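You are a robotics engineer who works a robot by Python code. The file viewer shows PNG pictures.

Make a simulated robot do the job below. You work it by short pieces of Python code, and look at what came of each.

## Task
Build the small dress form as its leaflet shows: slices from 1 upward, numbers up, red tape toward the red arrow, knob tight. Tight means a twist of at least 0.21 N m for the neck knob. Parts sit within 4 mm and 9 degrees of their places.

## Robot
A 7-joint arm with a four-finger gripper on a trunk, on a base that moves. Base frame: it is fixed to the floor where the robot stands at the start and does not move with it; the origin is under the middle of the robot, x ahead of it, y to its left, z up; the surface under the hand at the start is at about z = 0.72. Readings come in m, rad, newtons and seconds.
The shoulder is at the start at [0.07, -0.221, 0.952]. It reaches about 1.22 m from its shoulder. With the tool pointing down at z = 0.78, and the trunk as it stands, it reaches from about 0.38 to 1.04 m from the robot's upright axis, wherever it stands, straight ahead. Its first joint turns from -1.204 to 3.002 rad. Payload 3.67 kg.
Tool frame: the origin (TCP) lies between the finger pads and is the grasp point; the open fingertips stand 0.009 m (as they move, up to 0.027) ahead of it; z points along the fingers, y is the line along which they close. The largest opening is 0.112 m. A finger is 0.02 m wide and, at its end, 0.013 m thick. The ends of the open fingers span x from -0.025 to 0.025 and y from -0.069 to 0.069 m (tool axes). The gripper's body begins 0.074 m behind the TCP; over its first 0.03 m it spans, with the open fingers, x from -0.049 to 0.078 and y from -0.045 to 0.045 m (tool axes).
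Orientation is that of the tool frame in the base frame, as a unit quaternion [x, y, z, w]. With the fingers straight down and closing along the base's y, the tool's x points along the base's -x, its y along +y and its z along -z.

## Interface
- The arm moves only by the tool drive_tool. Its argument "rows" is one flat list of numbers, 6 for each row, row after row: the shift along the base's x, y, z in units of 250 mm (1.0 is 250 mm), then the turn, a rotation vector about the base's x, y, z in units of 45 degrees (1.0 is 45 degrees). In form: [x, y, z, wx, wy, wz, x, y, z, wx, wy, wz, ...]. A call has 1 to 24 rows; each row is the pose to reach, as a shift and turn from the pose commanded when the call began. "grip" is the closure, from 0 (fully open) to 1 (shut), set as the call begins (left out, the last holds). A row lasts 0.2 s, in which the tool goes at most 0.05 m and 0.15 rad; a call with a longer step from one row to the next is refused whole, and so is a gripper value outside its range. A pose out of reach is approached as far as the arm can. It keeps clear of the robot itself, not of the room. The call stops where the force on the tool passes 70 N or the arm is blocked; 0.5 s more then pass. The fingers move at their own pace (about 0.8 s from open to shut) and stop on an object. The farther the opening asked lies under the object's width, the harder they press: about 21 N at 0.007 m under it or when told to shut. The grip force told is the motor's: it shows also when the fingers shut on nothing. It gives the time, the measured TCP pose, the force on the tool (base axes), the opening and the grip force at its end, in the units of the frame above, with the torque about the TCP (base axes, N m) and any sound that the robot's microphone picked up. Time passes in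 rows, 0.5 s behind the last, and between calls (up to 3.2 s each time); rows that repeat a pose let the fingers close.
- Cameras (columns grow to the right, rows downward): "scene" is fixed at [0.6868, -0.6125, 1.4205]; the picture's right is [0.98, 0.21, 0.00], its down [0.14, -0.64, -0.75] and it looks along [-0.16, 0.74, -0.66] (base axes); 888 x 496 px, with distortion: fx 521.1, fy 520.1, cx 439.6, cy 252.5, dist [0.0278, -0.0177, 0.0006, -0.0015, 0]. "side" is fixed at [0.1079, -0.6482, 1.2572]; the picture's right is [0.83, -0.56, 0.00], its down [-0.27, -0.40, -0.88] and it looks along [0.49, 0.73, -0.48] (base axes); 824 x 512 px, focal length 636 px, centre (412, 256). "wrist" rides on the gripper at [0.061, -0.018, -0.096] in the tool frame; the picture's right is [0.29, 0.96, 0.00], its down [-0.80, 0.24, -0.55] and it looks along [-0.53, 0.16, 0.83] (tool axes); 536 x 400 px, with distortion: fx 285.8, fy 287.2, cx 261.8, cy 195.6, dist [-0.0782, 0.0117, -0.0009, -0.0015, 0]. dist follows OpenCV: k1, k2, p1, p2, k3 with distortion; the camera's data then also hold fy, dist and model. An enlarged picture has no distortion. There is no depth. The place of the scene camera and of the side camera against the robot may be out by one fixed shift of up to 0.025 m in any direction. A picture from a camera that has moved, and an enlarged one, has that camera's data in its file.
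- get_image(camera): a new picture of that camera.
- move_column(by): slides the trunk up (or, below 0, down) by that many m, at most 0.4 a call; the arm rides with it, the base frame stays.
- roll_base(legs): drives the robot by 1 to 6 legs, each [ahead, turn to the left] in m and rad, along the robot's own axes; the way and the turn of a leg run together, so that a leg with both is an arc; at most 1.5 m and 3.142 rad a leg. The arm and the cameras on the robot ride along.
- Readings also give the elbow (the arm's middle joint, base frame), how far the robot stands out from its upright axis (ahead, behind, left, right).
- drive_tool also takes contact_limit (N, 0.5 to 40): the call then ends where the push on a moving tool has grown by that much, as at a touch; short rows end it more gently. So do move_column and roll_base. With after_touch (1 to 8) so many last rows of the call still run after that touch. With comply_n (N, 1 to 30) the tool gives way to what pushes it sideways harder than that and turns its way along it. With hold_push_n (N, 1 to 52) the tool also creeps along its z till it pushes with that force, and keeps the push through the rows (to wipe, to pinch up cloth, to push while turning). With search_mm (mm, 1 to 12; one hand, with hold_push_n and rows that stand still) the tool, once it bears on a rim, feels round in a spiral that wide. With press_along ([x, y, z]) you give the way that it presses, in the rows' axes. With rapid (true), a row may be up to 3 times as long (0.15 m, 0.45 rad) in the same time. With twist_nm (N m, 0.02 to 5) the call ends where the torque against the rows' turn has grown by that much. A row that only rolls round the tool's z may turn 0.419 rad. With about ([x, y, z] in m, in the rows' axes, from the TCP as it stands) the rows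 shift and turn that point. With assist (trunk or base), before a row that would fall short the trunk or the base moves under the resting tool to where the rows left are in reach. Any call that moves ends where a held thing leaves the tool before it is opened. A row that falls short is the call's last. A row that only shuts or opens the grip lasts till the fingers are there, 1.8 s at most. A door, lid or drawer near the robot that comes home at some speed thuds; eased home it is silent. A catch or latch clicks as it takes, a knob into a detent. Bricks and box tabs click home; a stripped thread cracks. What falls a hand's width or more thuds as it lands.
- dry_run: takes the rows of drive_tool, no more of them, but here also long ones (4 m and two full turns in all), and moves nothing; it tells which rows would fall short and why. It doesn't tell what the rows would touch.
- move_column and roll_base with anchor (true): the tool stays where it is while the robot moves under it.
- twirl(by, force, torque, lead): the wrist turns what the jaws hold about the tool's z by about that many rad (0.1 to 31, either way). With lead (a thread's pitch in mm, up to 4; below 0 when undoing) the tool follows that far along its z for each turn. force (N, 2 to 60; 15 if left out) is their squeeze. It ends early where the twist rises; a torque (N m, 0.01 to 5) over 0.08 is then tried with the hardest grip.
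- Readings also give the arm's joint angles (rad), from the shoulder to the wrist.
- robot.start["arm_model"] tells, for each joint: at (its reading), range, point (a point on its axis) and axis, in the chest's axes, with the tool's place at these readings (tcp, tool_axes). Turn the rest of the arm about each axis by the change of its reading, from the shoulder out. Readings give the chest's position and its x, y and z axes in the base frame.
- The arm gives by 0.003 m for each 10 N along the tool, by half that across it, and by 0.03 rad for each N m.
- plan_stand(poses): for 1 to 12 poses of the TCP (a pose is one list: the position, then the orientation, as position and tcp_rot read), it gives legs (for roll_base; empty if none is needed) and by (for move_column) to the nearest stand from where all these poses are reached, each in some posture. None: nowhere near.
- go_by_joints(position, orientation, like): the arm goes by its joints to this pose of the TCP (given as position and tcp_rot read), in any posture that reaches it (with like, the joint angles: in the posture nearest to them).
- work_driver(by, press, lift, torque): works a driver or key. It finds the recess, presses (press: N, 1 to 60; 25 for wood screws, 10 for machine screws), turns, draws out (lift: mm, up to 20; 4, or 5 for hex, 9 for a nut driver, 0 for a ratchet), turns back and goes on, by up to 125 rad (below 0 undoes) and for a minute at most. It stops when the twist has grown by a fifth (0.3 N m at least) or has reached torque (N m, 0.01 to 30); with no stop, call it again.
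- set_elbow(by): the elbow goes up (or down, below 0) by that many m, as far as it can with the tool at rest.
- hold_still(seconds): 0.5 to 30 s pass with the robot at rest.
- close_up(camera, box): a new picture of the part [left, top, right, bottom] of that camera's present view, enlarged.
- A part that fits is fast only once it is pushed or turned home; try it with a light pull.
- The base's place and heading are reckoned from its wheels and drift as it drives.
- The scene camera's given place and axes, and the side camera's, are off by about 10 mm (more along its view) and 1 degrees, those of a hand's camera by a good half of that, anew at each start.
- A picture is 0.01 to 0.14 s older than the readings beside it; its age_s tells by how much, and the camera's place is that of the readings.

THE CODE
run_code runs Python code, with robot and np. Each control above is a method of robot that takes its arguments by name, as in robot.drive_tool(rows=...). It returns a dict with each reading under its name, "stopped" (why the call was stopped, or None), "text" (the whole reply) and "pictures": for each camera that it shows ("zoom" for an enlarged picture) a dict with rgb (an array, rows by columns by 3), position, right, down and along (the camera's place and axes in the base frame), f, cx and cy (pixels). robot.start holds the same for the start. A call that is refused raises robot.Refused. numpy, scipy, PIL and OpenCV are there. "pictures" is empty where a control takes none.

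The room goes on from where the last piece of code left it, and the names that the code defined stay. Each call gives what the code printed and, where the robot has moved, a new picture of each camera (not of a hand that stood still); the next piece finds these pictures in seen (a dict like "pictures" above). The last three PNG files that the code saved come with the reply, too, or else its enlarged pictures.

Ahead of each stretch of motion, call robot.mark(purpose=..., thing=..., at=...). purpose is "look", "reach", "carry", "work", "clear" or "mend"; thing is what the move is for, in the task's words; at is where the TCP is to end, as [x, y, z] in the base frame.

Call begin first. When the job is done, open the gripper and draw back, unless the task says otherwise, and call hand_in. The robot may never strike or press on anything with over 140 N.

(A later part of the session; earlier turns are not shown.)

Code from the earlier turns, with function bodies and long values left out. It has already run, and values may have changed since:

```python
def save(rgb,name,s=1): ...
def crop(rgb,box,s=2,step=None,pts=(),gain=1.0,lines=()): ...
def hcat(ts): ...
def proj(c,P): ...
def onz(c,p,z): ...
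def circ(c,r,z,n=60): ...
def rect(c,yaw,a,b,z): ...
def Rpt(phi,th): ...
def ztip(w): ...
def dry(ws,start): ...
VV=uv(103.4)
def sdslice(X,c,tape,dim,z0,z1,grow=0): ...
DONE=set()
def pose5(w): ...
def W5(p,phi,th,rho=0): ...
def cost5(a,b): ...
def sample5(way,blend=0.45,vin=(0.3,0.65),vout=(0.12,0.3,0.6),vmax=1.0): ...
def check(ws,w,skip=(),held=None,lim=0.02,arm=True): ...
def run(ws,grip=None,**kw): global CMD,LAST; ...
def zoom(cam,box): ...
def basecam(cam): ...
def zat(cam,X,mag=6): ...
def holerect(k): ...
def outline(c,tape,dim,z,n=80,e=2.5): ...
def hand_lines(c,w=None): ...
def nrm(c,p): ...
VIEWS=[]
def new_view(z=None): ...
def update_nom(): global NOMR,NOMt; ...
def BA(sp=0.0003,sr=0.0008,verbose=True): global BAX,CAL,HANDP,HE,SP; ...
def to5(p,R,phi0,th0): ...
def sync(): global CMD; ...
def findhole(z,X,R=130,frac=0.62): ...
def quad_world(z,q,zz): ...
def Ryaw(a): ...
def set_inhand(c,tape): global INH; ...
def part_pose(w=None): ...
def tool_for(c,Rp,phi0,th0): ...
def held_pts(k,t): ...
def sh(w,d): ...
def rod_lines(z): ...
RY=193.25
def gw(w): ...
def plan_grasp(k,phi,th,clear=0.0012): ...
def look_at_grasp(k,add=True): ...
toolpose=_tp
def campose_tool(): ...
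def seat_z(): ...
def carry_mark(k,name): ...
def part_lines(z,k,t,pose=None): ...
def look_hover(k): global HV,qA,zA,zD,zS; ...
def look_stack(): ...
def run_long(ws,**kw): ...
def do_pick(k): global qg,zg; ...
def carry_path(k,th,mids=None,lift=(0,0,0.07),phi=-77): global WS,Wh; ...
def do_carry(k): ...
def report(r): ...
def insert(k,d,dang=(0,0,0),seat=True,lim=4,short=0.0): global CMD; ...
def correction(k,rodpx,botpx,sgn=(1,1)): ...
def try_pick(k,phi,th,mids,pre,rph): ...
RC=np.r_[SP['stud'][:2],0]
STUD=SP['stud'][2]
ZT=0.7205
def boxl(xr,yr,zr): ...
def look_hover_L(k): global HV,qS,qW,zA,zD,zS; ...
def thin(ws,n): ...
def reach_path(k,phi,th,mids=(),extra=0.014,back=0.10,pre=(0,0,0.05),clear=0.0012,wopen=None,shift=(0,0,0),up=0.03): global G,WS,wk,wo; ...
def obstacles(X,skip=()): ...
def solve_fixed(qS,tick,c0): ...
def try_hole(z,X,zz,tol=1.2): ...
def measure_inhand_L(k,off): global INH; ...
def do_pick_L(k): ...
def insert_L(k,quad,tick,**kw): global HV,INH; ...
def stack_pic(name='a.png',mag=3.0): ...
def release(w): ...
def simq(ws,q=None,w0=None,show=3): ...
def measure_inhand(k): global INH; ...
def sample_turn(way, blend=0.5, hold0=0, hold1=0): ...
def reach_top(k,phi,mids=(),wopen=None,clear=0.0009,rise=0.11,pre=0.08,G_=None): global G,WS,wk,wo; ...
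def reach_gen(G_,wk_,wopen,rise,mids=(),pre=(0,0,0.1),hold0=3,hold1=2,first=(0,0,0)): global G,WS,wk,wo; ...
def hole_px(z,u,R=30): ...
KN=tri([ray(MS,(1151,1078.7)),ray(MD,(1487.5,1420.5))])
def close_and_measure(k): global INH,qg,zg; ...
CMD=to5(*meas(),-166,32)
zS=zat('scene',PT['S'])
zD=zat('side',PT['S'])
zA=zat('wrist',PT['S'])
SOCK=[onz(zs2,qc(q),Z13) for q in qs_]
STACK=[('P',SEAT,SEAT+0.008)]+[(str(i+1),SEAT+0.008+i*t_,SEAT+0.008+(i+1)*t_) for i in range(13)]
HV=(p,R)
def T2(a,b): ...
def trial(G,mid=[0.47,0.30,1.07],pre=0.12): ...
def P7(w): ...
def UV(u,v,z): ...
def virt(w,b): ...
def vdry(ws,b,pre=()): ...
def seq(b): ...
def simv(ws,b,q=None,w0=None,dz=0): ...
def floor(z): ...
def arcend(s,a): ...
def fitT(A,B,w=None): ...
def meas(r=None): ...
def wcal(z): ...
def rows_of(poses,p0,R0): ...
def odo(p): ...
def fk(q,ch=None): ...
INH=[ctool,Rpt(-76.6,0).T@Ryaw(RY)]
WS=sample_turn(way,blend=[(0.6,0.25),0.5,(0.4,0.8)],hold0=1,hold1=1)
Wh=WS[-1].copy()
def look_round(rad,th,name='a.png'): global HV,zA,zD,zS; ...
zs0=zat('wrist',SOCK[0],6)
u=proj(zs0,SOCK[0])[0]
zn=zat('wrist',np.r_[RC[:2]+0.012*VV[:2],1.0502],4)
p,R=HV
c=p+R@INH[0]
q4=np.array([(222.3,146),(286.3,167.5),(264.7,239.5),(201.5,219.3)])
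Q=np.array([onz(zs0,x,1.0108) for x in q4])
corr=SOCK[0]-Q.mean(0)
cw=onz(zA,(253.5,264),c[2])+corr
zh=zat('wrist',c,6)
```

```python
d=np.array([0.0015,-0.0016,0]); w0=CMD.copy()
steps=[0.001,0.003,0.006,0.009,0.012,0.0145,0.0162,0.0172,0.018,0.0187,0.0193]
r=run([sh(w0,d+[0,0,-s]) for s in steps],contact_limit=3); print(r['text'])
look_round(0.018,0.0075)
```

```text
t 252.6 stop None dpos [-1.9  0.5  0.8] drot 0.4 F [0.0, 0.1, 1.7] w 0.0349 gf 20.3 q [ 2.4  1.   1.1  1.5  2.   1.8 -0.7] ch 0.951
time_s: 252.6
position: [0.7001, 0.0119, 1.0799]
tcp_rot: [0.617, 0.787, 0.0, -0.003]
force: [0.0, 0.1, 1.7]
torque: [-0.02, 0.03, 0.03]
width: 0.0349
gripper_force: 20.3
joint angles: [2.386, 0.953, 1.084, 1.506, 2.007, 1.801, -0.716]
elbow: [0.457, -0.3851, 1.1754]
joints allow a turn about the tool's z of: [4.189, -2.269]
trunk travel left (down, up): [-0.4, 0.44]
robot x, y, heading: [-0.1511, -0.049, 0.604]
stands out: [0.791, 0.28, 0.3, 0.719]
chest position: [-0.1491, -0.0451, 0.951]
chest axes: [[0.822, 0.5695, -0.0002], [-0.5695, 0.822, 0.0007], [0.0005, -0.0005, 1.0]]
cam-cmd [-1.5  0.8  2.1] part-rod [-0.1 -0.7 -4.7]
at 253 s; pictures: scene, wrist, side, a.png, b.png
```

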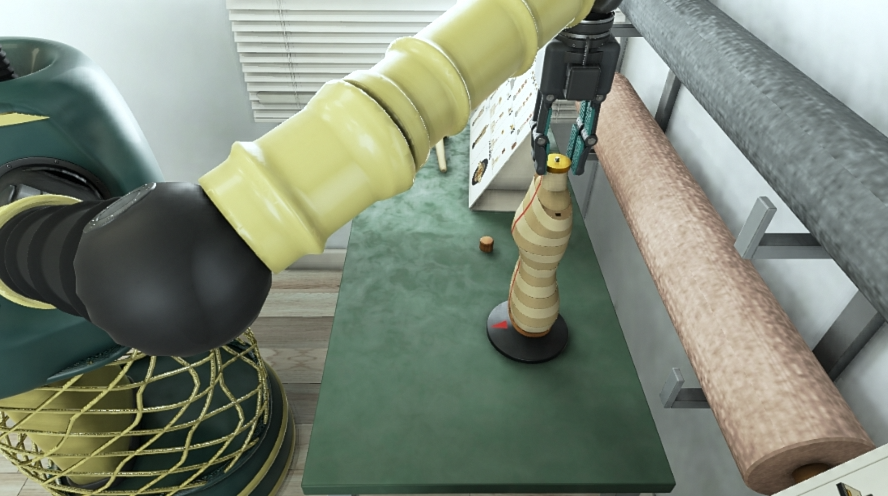

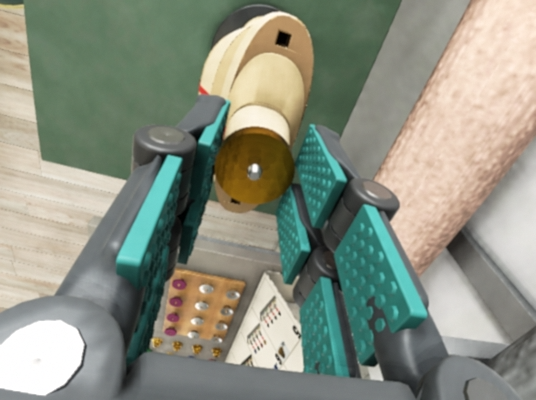

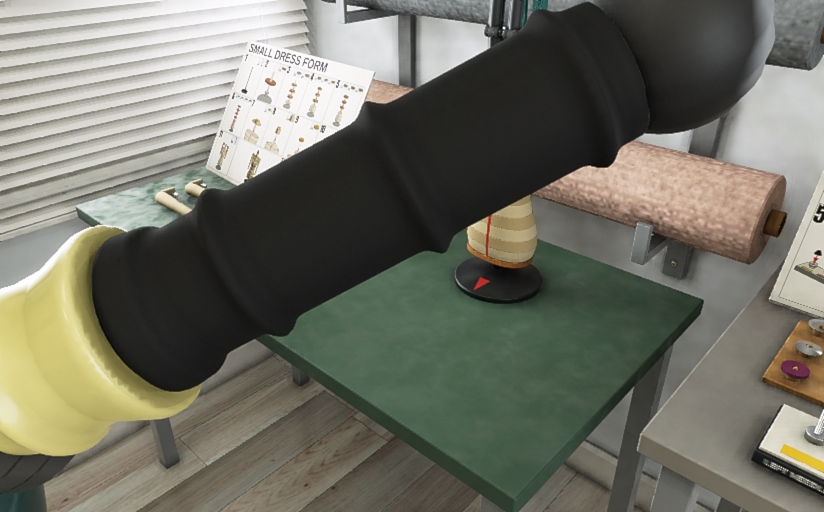

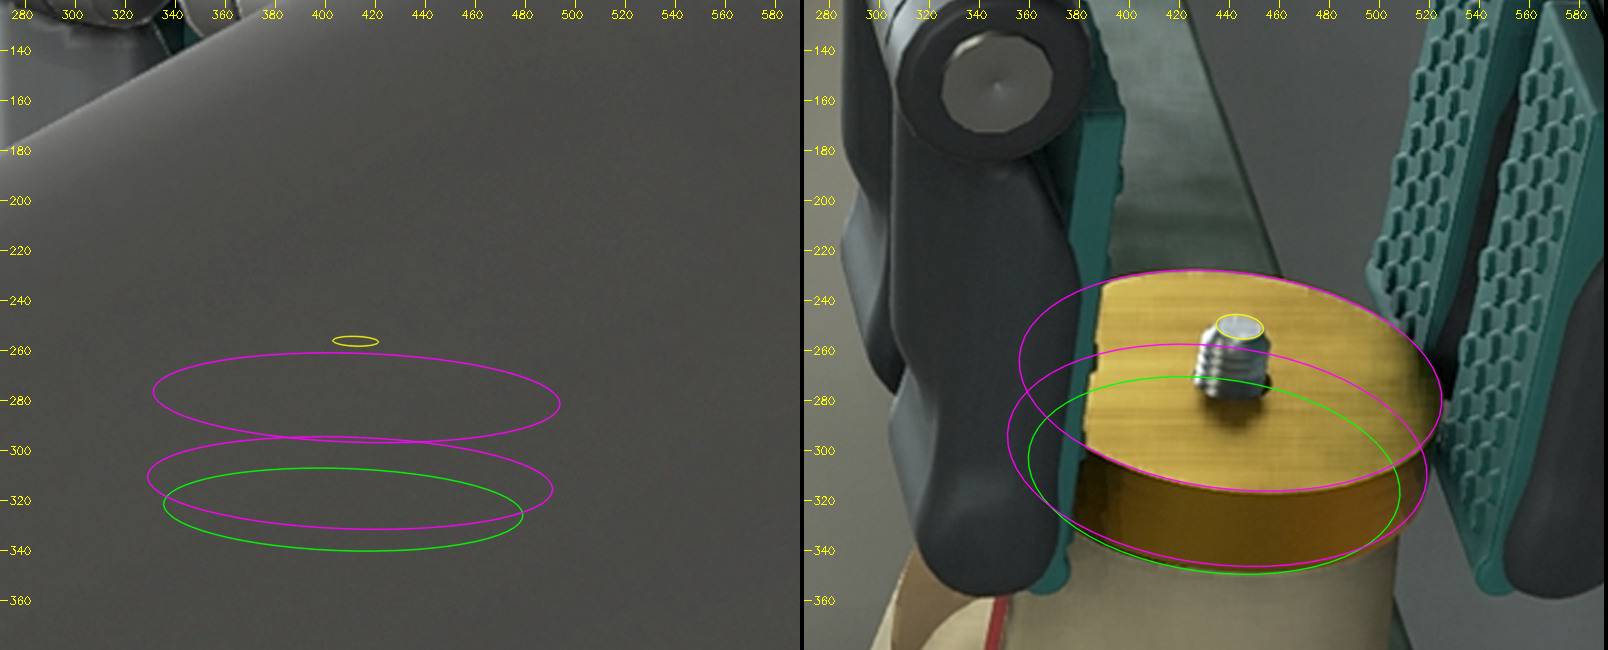

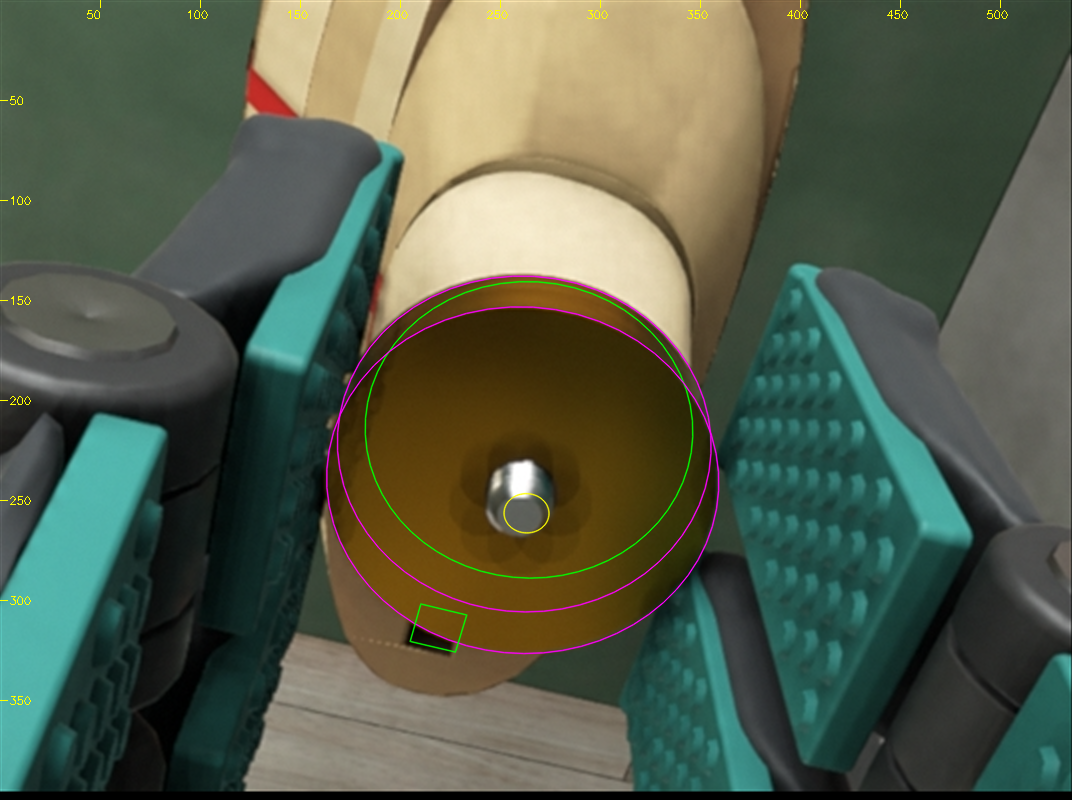

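```python
WSEAT=CMD.copy(); INHW=[INH[0].copy(),INH[1].copy()]
if STACK[-1][0]!='W': STACK.append(('W',1.0522,1.0599))
wk=0.027; wo=0.048
G=W5([KN[0]-0.001,KN[1],ZT+0.005+ztip(wk)],-76.6,0); Pre=sh(G,[0,0,0.045])
way=[CMD,sh(CMD,[0,0,0.045]),W5([0.615,0.17,1.09],-76.6,0),Pre]
WS=sample5(way,blend=[(0.55,0.2),(0.6,0.5)],vin=(0.25,0.6),vout=(0.2,0.6))
check(list(WS)+[G],wo,lim=0.1); simq(WS); print(dry(list(WS)+[G],pose5(CMD))[:300]); print(np.round(WS[:6],3))
```

```text
rows 14 | stack W 5mm(finger@0.2), table 6mm(finger@14.0), stack N 8mm(finger@0.2), knob 9mm(finger@13.8), rod 16mm(finger@0.2), stack S 32mm(finger@0.2), leaflet 42mm(camera@14.0), stack 13 45mm(finger@0.2), stack 11 49mm(forearm@14.0), stack 12 50mm(forearm@14.0), stack 10 57mm(forearm@14.0), stack 9 68mm(forearm@14.0), stack 8 86mm(forearm@14.0) | q [ 2.07  0.72  0.92  1.77  1.89  1.22 -0.33]
3 [ 2.4  0.9  1.1  1.5  2.1  1.8 -0.7] 0.000 [ 0.45 -0.36  1.21]
6 [ 2.4  0.7  1.1  1.6  2.1  1.6 -0.5] 0.000 [ 0.46 -0.3   1.22]
9 [ 2.2  0.7  1.   1.7  2.   1.4 -0.4] 0.000 [ 0.49 -0.28  1.19]
12 [ 2.1  0.7  0.9  1.8  1.9  1.3 -0.4] 0.000 [ 0.51 -0.26  1.15]
every row is in reach
[[  0.702  -0.002   1.091 -76.6     0.      0.   ]
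 [  0.698   0.005   1.115 -76.6     0.      0.   ]
 [  0.678   0.046   1.115 -76.6     0.      0.   ]
 [  0.658   0.086   1.106 -76.6     0.      0.   ]
 [  0.639   0.122   1.086 -76.6     0.      0.   ]
 [  0.624   0.151   1.054 -76.6     0.      0.   ]]
at 253 s; pictures: scene, wrist, side
```

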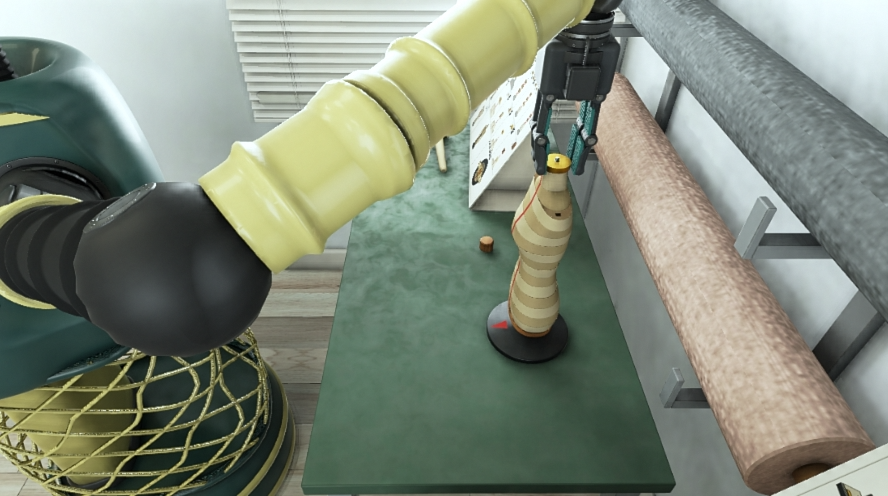

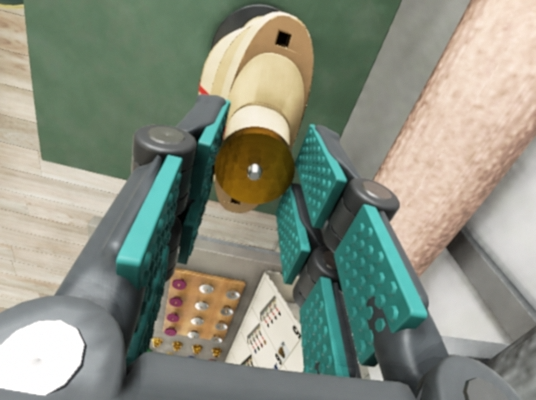

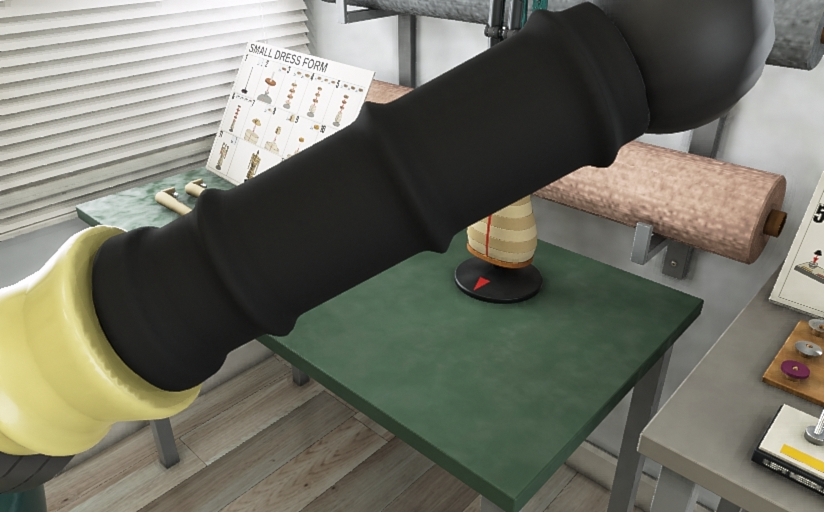

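```python
robot.mark(purpose='clear',thing='washer',at=odo(CMD))
r=run([CMD],grip=gw(wo)); assert r['width']>wo-0.004
robot.mark(purpose='reach',thing='neck knob',at=odo(G))
r=run_long(WS); print(r['elbow'])
vK=new_view(); p,R=toolpose(VIEWS[vK]); print(np.round((p-CMD[:3])*1000,1))
zK2=zat('wrist',np.array(KN)-[0,0,0.008],4)
save(crop(zK2['rgb'],[0,0,536,400],2,lines=[proj(zK2,circ(KN,0.0135,KN[2]-0.001)),proj(zK2,circ(KN,0.0135,ZT))]),'a.png')
```

```text
t 253.4 stop None dpos [-1.9  0.7 -0. ] drot 0.3 F [0.1, 0.0, -0.7] w 0.0483 gf 0.0 q [ 2.4  1.   1.1  1.5  2.   1.8 -0.7] ch 0.951
t 256.6 stop None dpos [-0.3  2.1  1.1] drot 0.3 F [0.0, -0.3, 0.4] w 0.0479 gf 0.0 q [ 2.1  0.7  1.   1.8  1.9  1.3 -0.3] ch 0.952
[0.5176, -0.2479, 1.1315]
[-0.9 -0.5 -0.2]
at 257 s; pictures: scene, wrist, side, a.png
```

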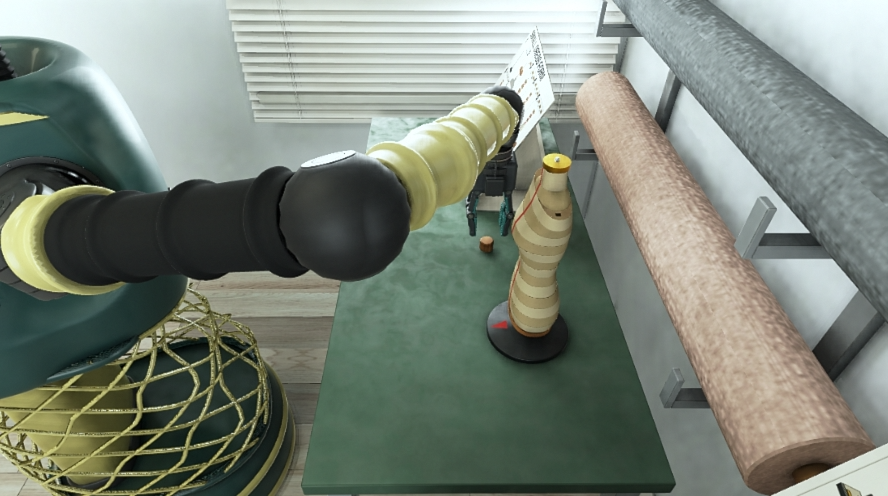

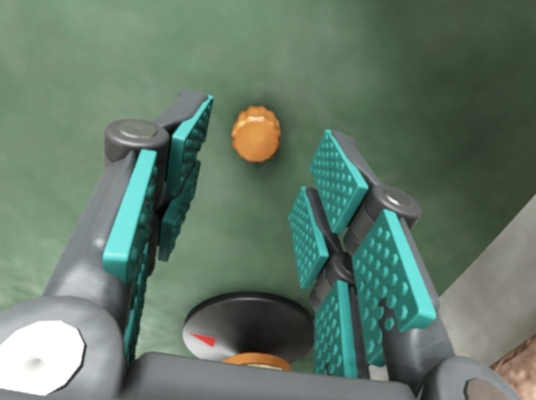

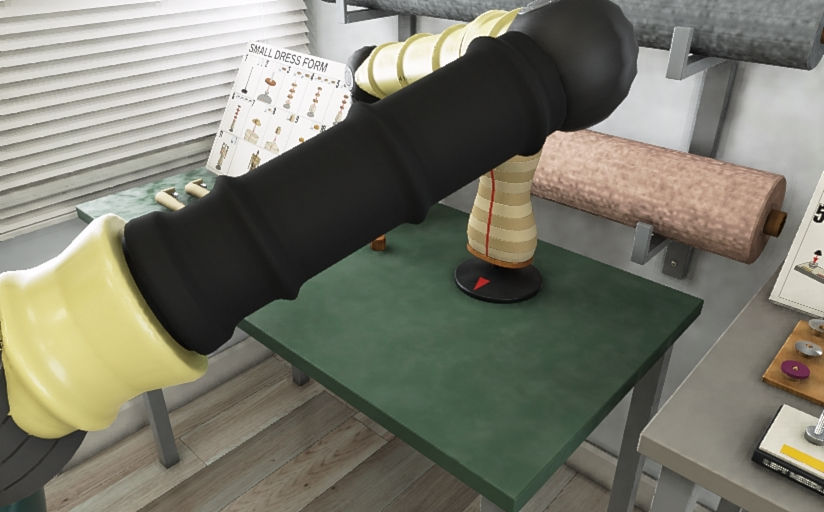

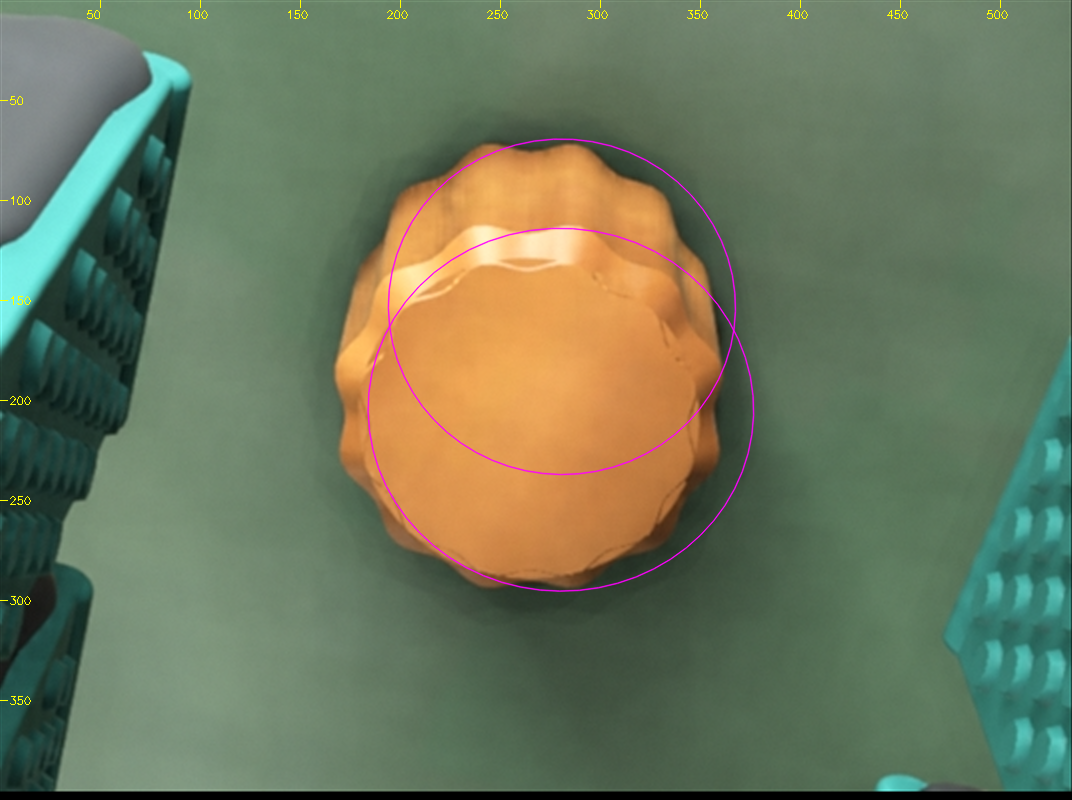

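```python
ck=onz(zK2,(265,211),KN[2]); print(np.round((ck-KN)*1000,1))
G[:2]=ck[:2]-0.7*(p-CMD[:3])[:2]
r=run(sample5([CMD,G],vin=(0.3,0.6),vout=(0.1,0.3)))
r=run([G],grip=gw(0.014))
vG=new_view(); zG=zat('wrist',ck-[0,0,0.008],3)
p,R=toolpose(VIEWS[vG]); print(np.round((p-CMD[:3])*1000,1))
save(crop(zG['rgb'],[0,0,536,400],2,lines=[proj(zG,circ(ck,0.012,KN[2])),proj(zG,circ(ck,0.014,ZT))]),'a.png')
```

```text
[-1.9 -1.   0. ]
t 257.6 stop None dpos [-1.1  1.4  0.4] drot 0.3 F [-0.9, 0.0, -0.1] w 0.0479 gf 0.0 q [ 2.   0.7  1.   1.8  1.9  1.3 -0.3] ch 0.952
t 258.4 stop None dpos [-1.1  1.1  0.6] drot 0.3 F [0.4, 0.2, -0.7] w 0.0251 gf 20.7 q [ 2.   0.7  1.   1.8  1.9  1.3 -0.3] ch 0.952
[-1.2  0.3  0.7]
at 258 s; pictures: scene, wrist, side, a.png
```

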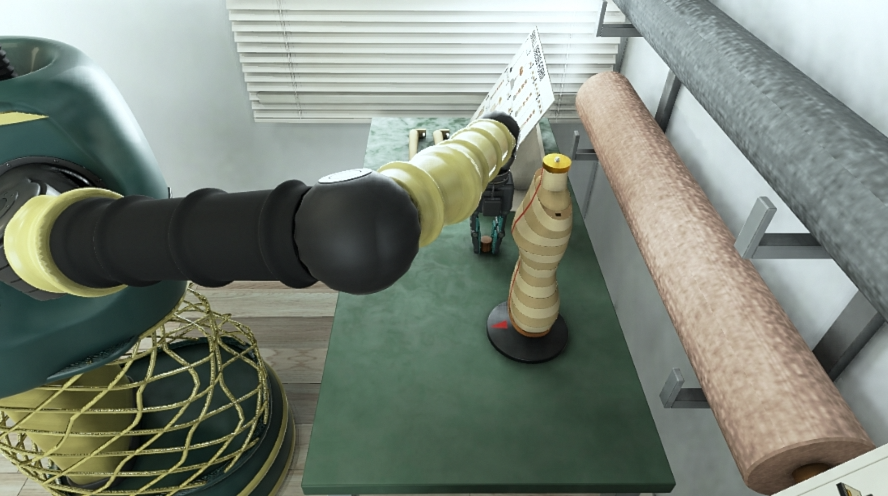

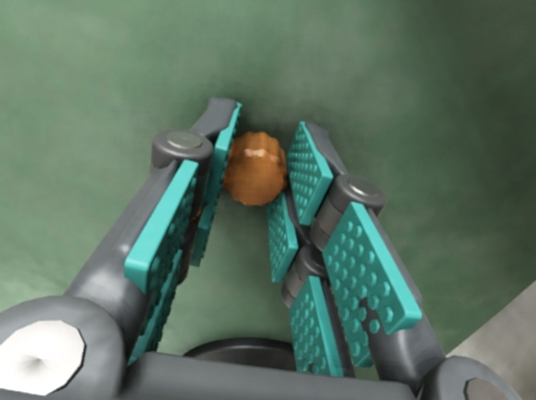

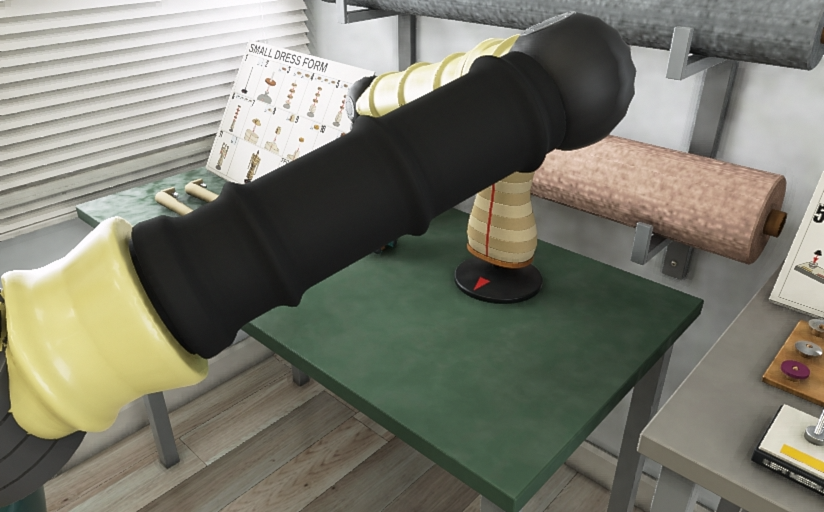

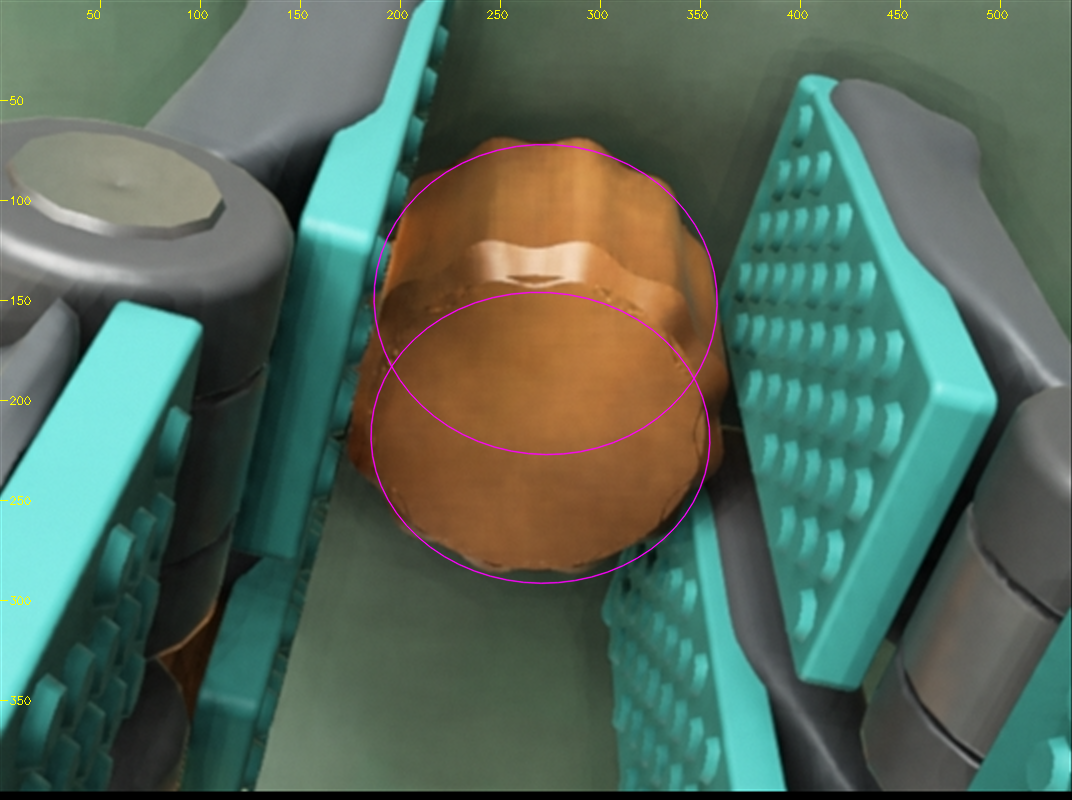

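```python
c2=onz(zG,(269.5,211.5),KN[2]); INH=[R.T@(c2-p),np.eye(3)]; print(np.round(INH[0]*1000,2),np.round(INHW[0]*1000,2))
KH=KN[2]-ZT; DONE.add('K')
R0=Rpt(-76.6,0); dxy=R0@np.r_[(INHW[0]-INH[0])[:2],0]
Wh=WSEAT.copy(); Wh[:2]+=dxy[:2]; Wh[2]=STUD+0.004+KH+INH[0][2]; print(Wh)
held=np.vstack([circ(INH[0],0.014,INH[0][2]+KH,20),circ(INH[0],0.002,INH[0][2]+KH,6)])
way=[CMD,W5([0.61,0.18,1.11],-76.6,0),sh(Wh,[0,0,0.04]),Wh]
WS=sample5(way,blend=[(0.4,0.6),(0.4,0.8)],vin=(0.3,0.7),vout=(0.1,0.3,0.6))
m=check(WS,0.025,held=held,lim=0.06); print(np.round(WS[-7:],3))
assert m>0.002
robot.mark(purpose='carry',thing='neck knob',at=odo(sh(Wh,[0,0,-0.006])))
r=run_long(WS)
look_round(0.0135,KH)
```

```text
[ 0.89 -0.16 10.54] [-0.71 -0.1  21.01]
[  0.7021  -0.0031   1.1013 -76.6      0.       0.    ]
rows 15 | table 3mm(held@0.2), rod 3mm(held@15.0), stack W 9mm(held@15.0), stack N 19mm(held@15.0), leaflet 43mm(camera@0.2), stack S 44mm(held@15.0), stack 11 46mm(forearm@0.2), stack 12 47mm(forearm@0.2), stack 13 51mm(forearm@0.2), stack 10 54mm(forearm@0.2) | q [ 2.46  0.92  0.99  1.47  2.05  1.78 -0.76]
[[  0.632   0.136   1.099 -76.6     0.      0.   ]
 [  0.65    0.1     1.121 -76.6     0.      0.   ]
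 [  0.67    0.061   1.13  -76.6     0.      0.   ]
 [  0.69    0.02    1.131 -76.6     0.      0.   ]
 [  0.701  -0.001   1.119 -76.6     0.      0.   ]
 [  0.702  -0.003   1.106 -76.6     0.      0.   ]
 [  0.702  -0.003   1.101 -76.6     0.      0.   ]]
t 261.8 stop None dpos [-1.4  1.7  0.9] drot 0.2 F [-0.7, -0.5, 0.2] w 0.0251 gf 20.7 q [ 2.4  0.9  1.   1.5  2.   1.8 -0.7] ch 0.952
cam-cmd [-1.4  1.2  1.3] part-rod [ 0.1 -0.4 27.1]
at 262 s; pictures: scene, wrist, side, a.png, b.png
```

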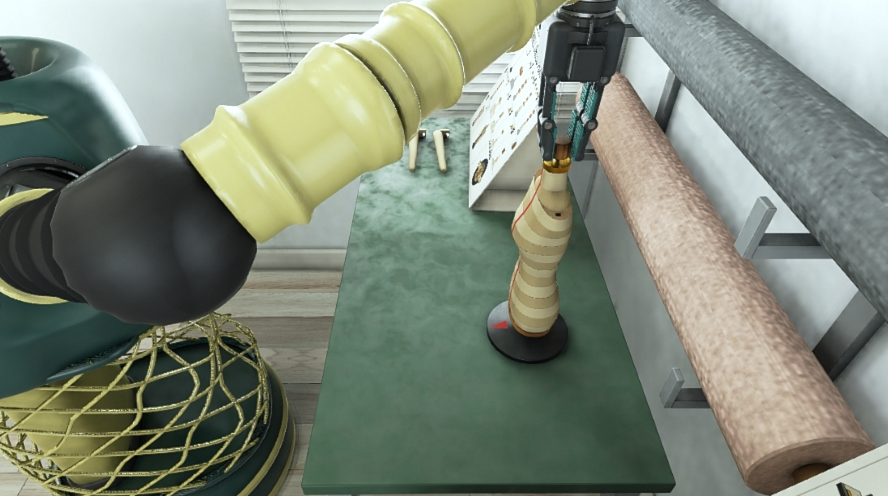

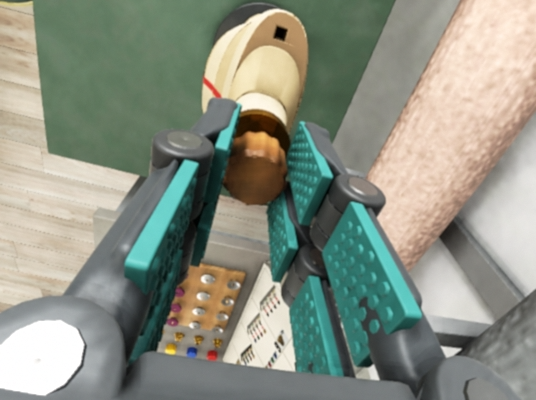

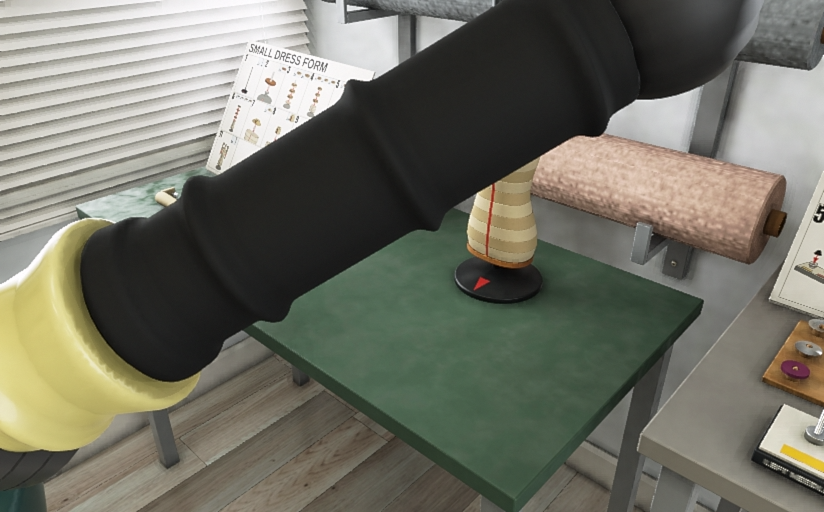

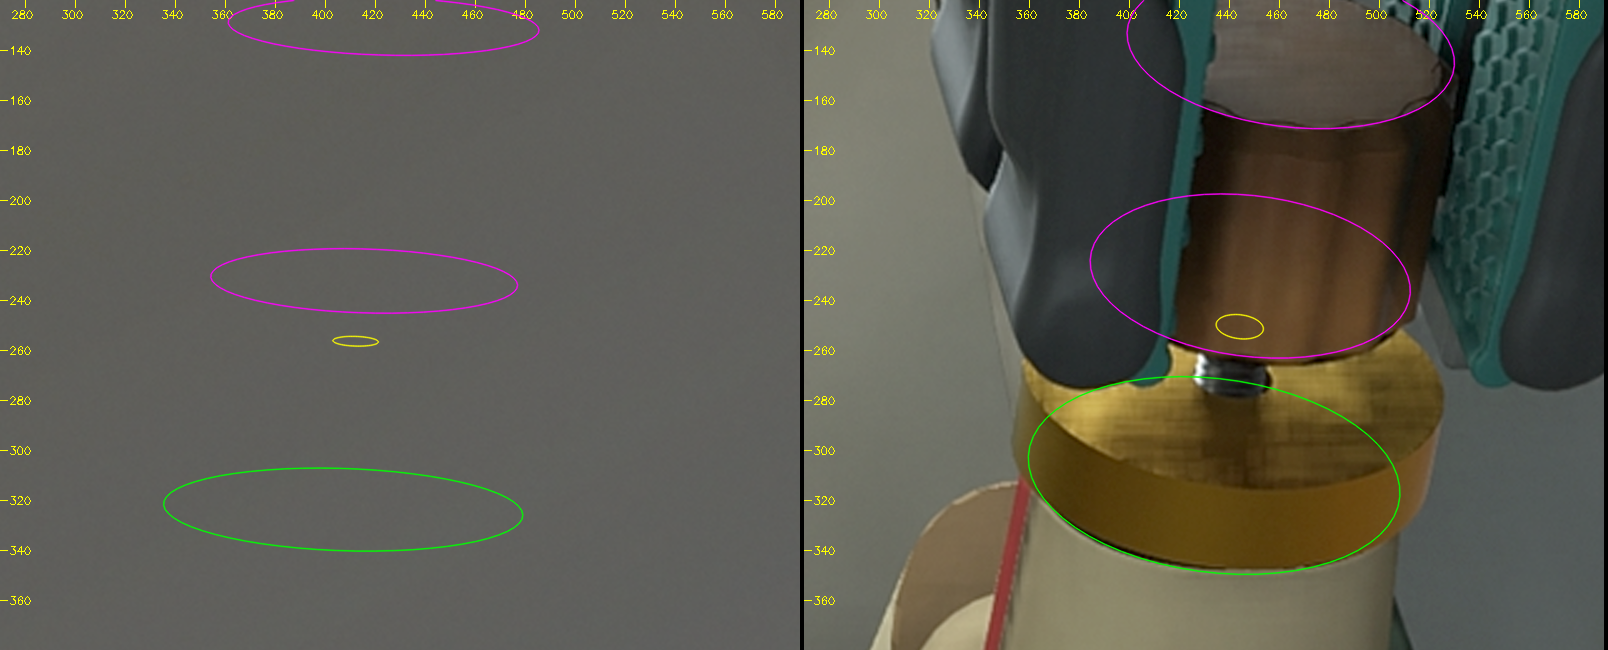

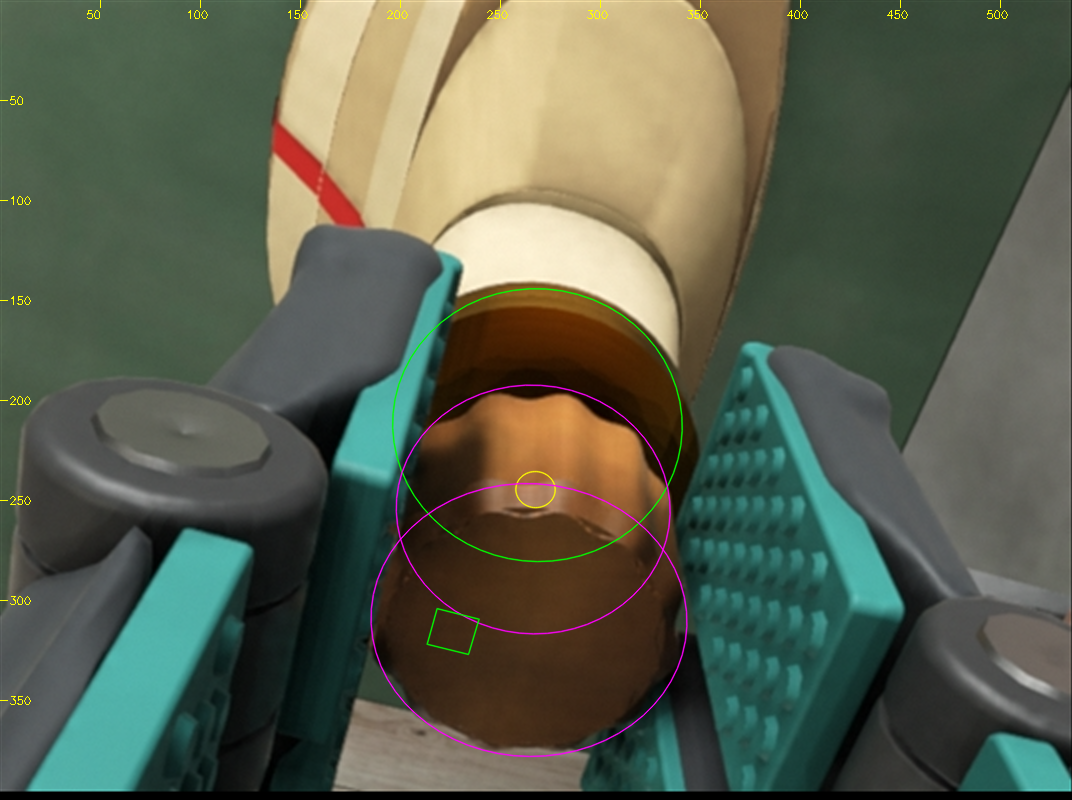

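```python
p,R=HV; c=p+R@INH[0]
zk=zat('wrist',c-[0,0,0.008],3); zs0=zat('wrist',SOCK[0],6); u=proj(zs0,SOCK[0])[0]
def flute(c,z,a0,r0=0.0134,amp=0.0006):
    a=np.linspace(0,2*np.pi,145); r=r0+amp*np.cos(12*(a-np.radians(a0))); return np.c_[c[0]+r*np.cos(a),c[1]+r*np.sin(a),np.full(len(a),z)]
c0=p+R@np.r_[0,0,INH[0][2]]
save(hcat([crop(zk['rgb'],[160,50,380,310],3.4,gain=1.5,lines=[proj(zk,circ(c0,0.012,c0[2])),proj(zk,flute(c0,c0[2]-0.002,13.4)),proj(zk,flute(c0,c0[2]-KH,13.4))]),crop(zs0['rgb'],[u[0]-80,u[1]-80,u[0]+80,u[1]+80],4,lines=[proj(zs0,rect(SOCK[0],RY,0.0033,0.0033,1.0108))],gain=1.3)]),'a.png')
zS=zat('scene',np.r_[RC[:2],1.075])
save(crop(zS['rgb'],[340,120,560,360],4,gain=1.8,lines=[proj(zS,circ(c0,0.012,c0[2])),proj(zS,flute(c0,c0[2]-0.002,13.4)),proj(zS,flute(c0,c0[2]-KH,13.4))]),'b.png')
print(np.round((c0-np.r_[RC[:2],STUD])*1000,2))
```

```text
[ 0.42 -1.24 27.11]
at 262 s; pictures: a.png, b.png
```

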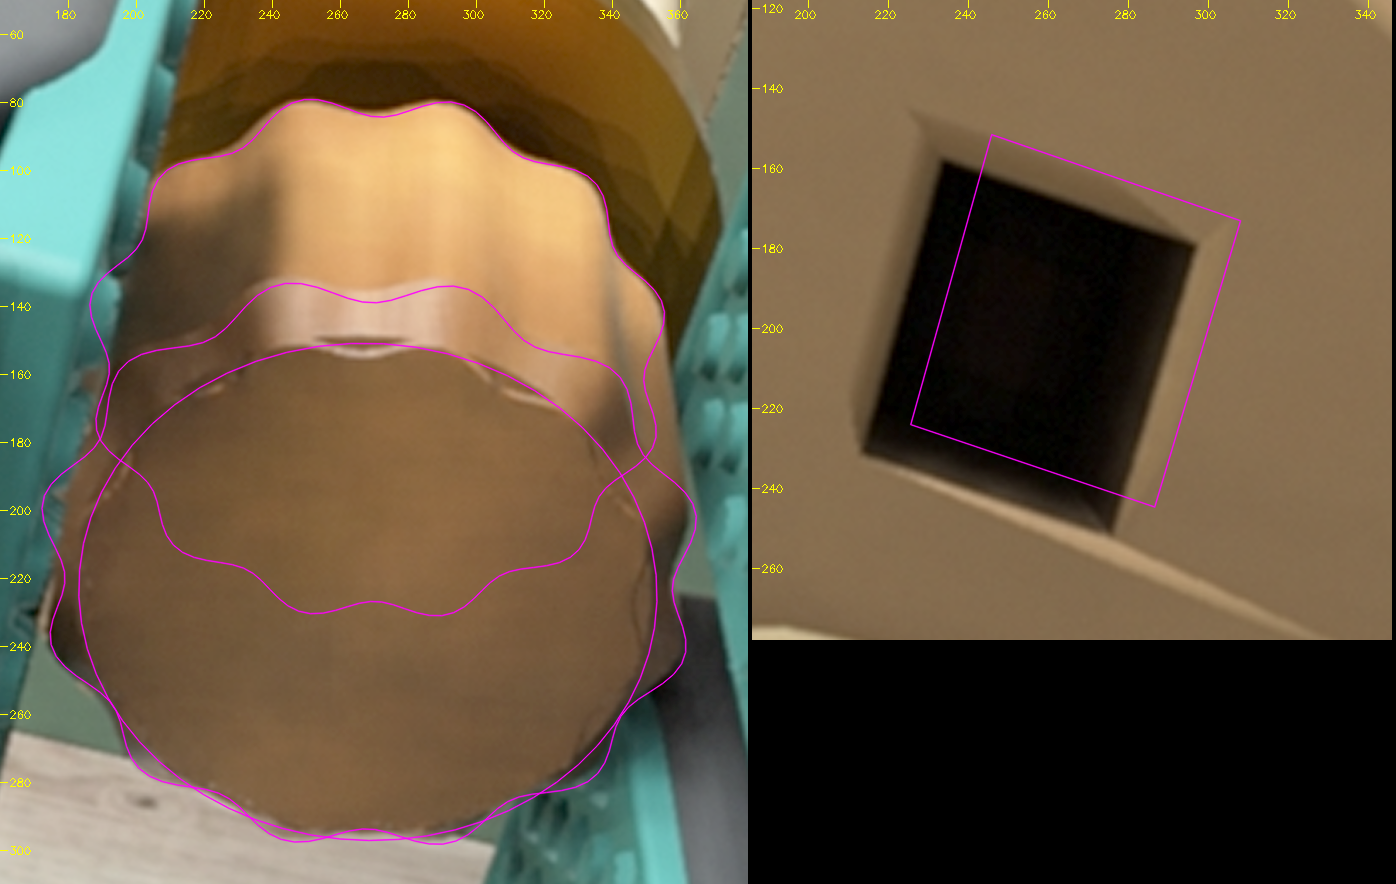

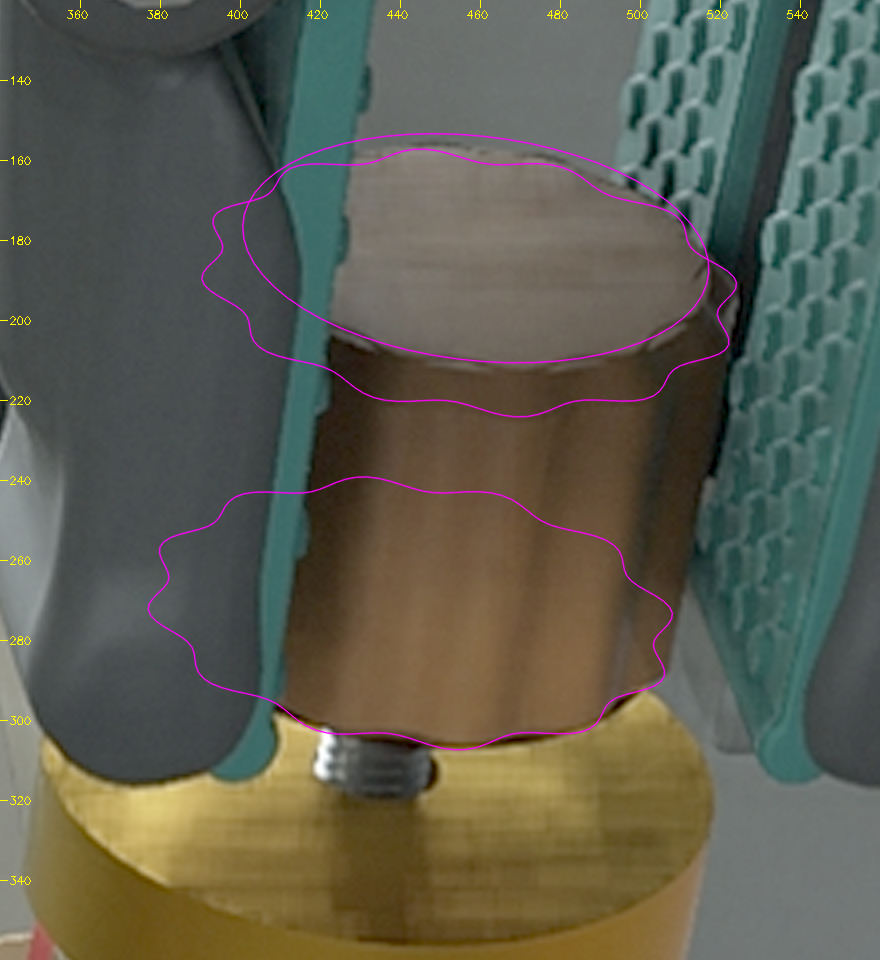

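```python
INH=[np.r_[0,0,INH[0][2]],np.eye(3)]
q4=np.array([(233.7,158),(297,179.5),(276,251),(213.5,231)]); Q=np.array([onz(zs0,x,1.0108) for x in q4]); corr=SOCK[0]-Q.mean(0); print('corr',np.round(corr*1000,2))
d=np.array([-0.0008,0.0003,0]); w0=CMD.copy()
steps=[0.001,0.003,0.0045,0.0053,0.006,0.0066,0.0072,0.0078,0.0084,0.009,0.0096,0.0102]
r=run([sh(w0,d+[0,0,-s]) for s in steps],contact_limit=3); print(r['text'])
look_round(0.014,KH)
```

```text
corr [ 0.71  1.06 -0.04]
t 263.3 stop stopped in row 5: the force on the tool changed by as much as was asked; the commanded pose now lies on the row's line, as far along as the tool got dpos [-1.1  1.5  4.2] drot 0.3 F [-1.2, 1.6, -0.7] w 0.0251 gf 21.3 q [ 2.4  0.9  1.   1.5  2.   1.8 -0.7] ch 0.952
time_s: 263.3
position: [0.7006, 0.0116, 1.0953]
tcp_rot: [0.616, 0.787, -0.001, -0.002]
force: [-1.2, 1.6, -0.7]
torque: [0.05, 0.03, 0.01]
width: 0.0251
gripper_force: 21.3
joint angles: [2.442, 0.927, 1.016, 1.485, 2.044, 1.792, -0.738]
elbow: [0.4486, -0.3809, 1.195]
joints allow a turn about the tool's z of: [4.189, -2.269]
trunk travel left (down, up): [-0.4, 0.44]
robot x, y, heading: [-0.1511, -0.049, 0.604]
stands out: [0.79, 0.28, 0.3, 0.712]
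chest position: [-0.1506, -0.0445, 0.9519]
chest axes: [[0.822, 0.5695, -0.0004], [-0.5695, 0.822, 0.0006], [0.0006, -0.0003, 1.0]]
stopped in row 5: the force on the tool changed by as much as was asked; the commanded pose now lies on the row's line, as far along as the tool got
cam-cmd [-1.3  1.1  4.9] part-rod [-0.2 -1.  20.5]
at 263 s; pictures: scene, wrist, side, a.png, b.png
```

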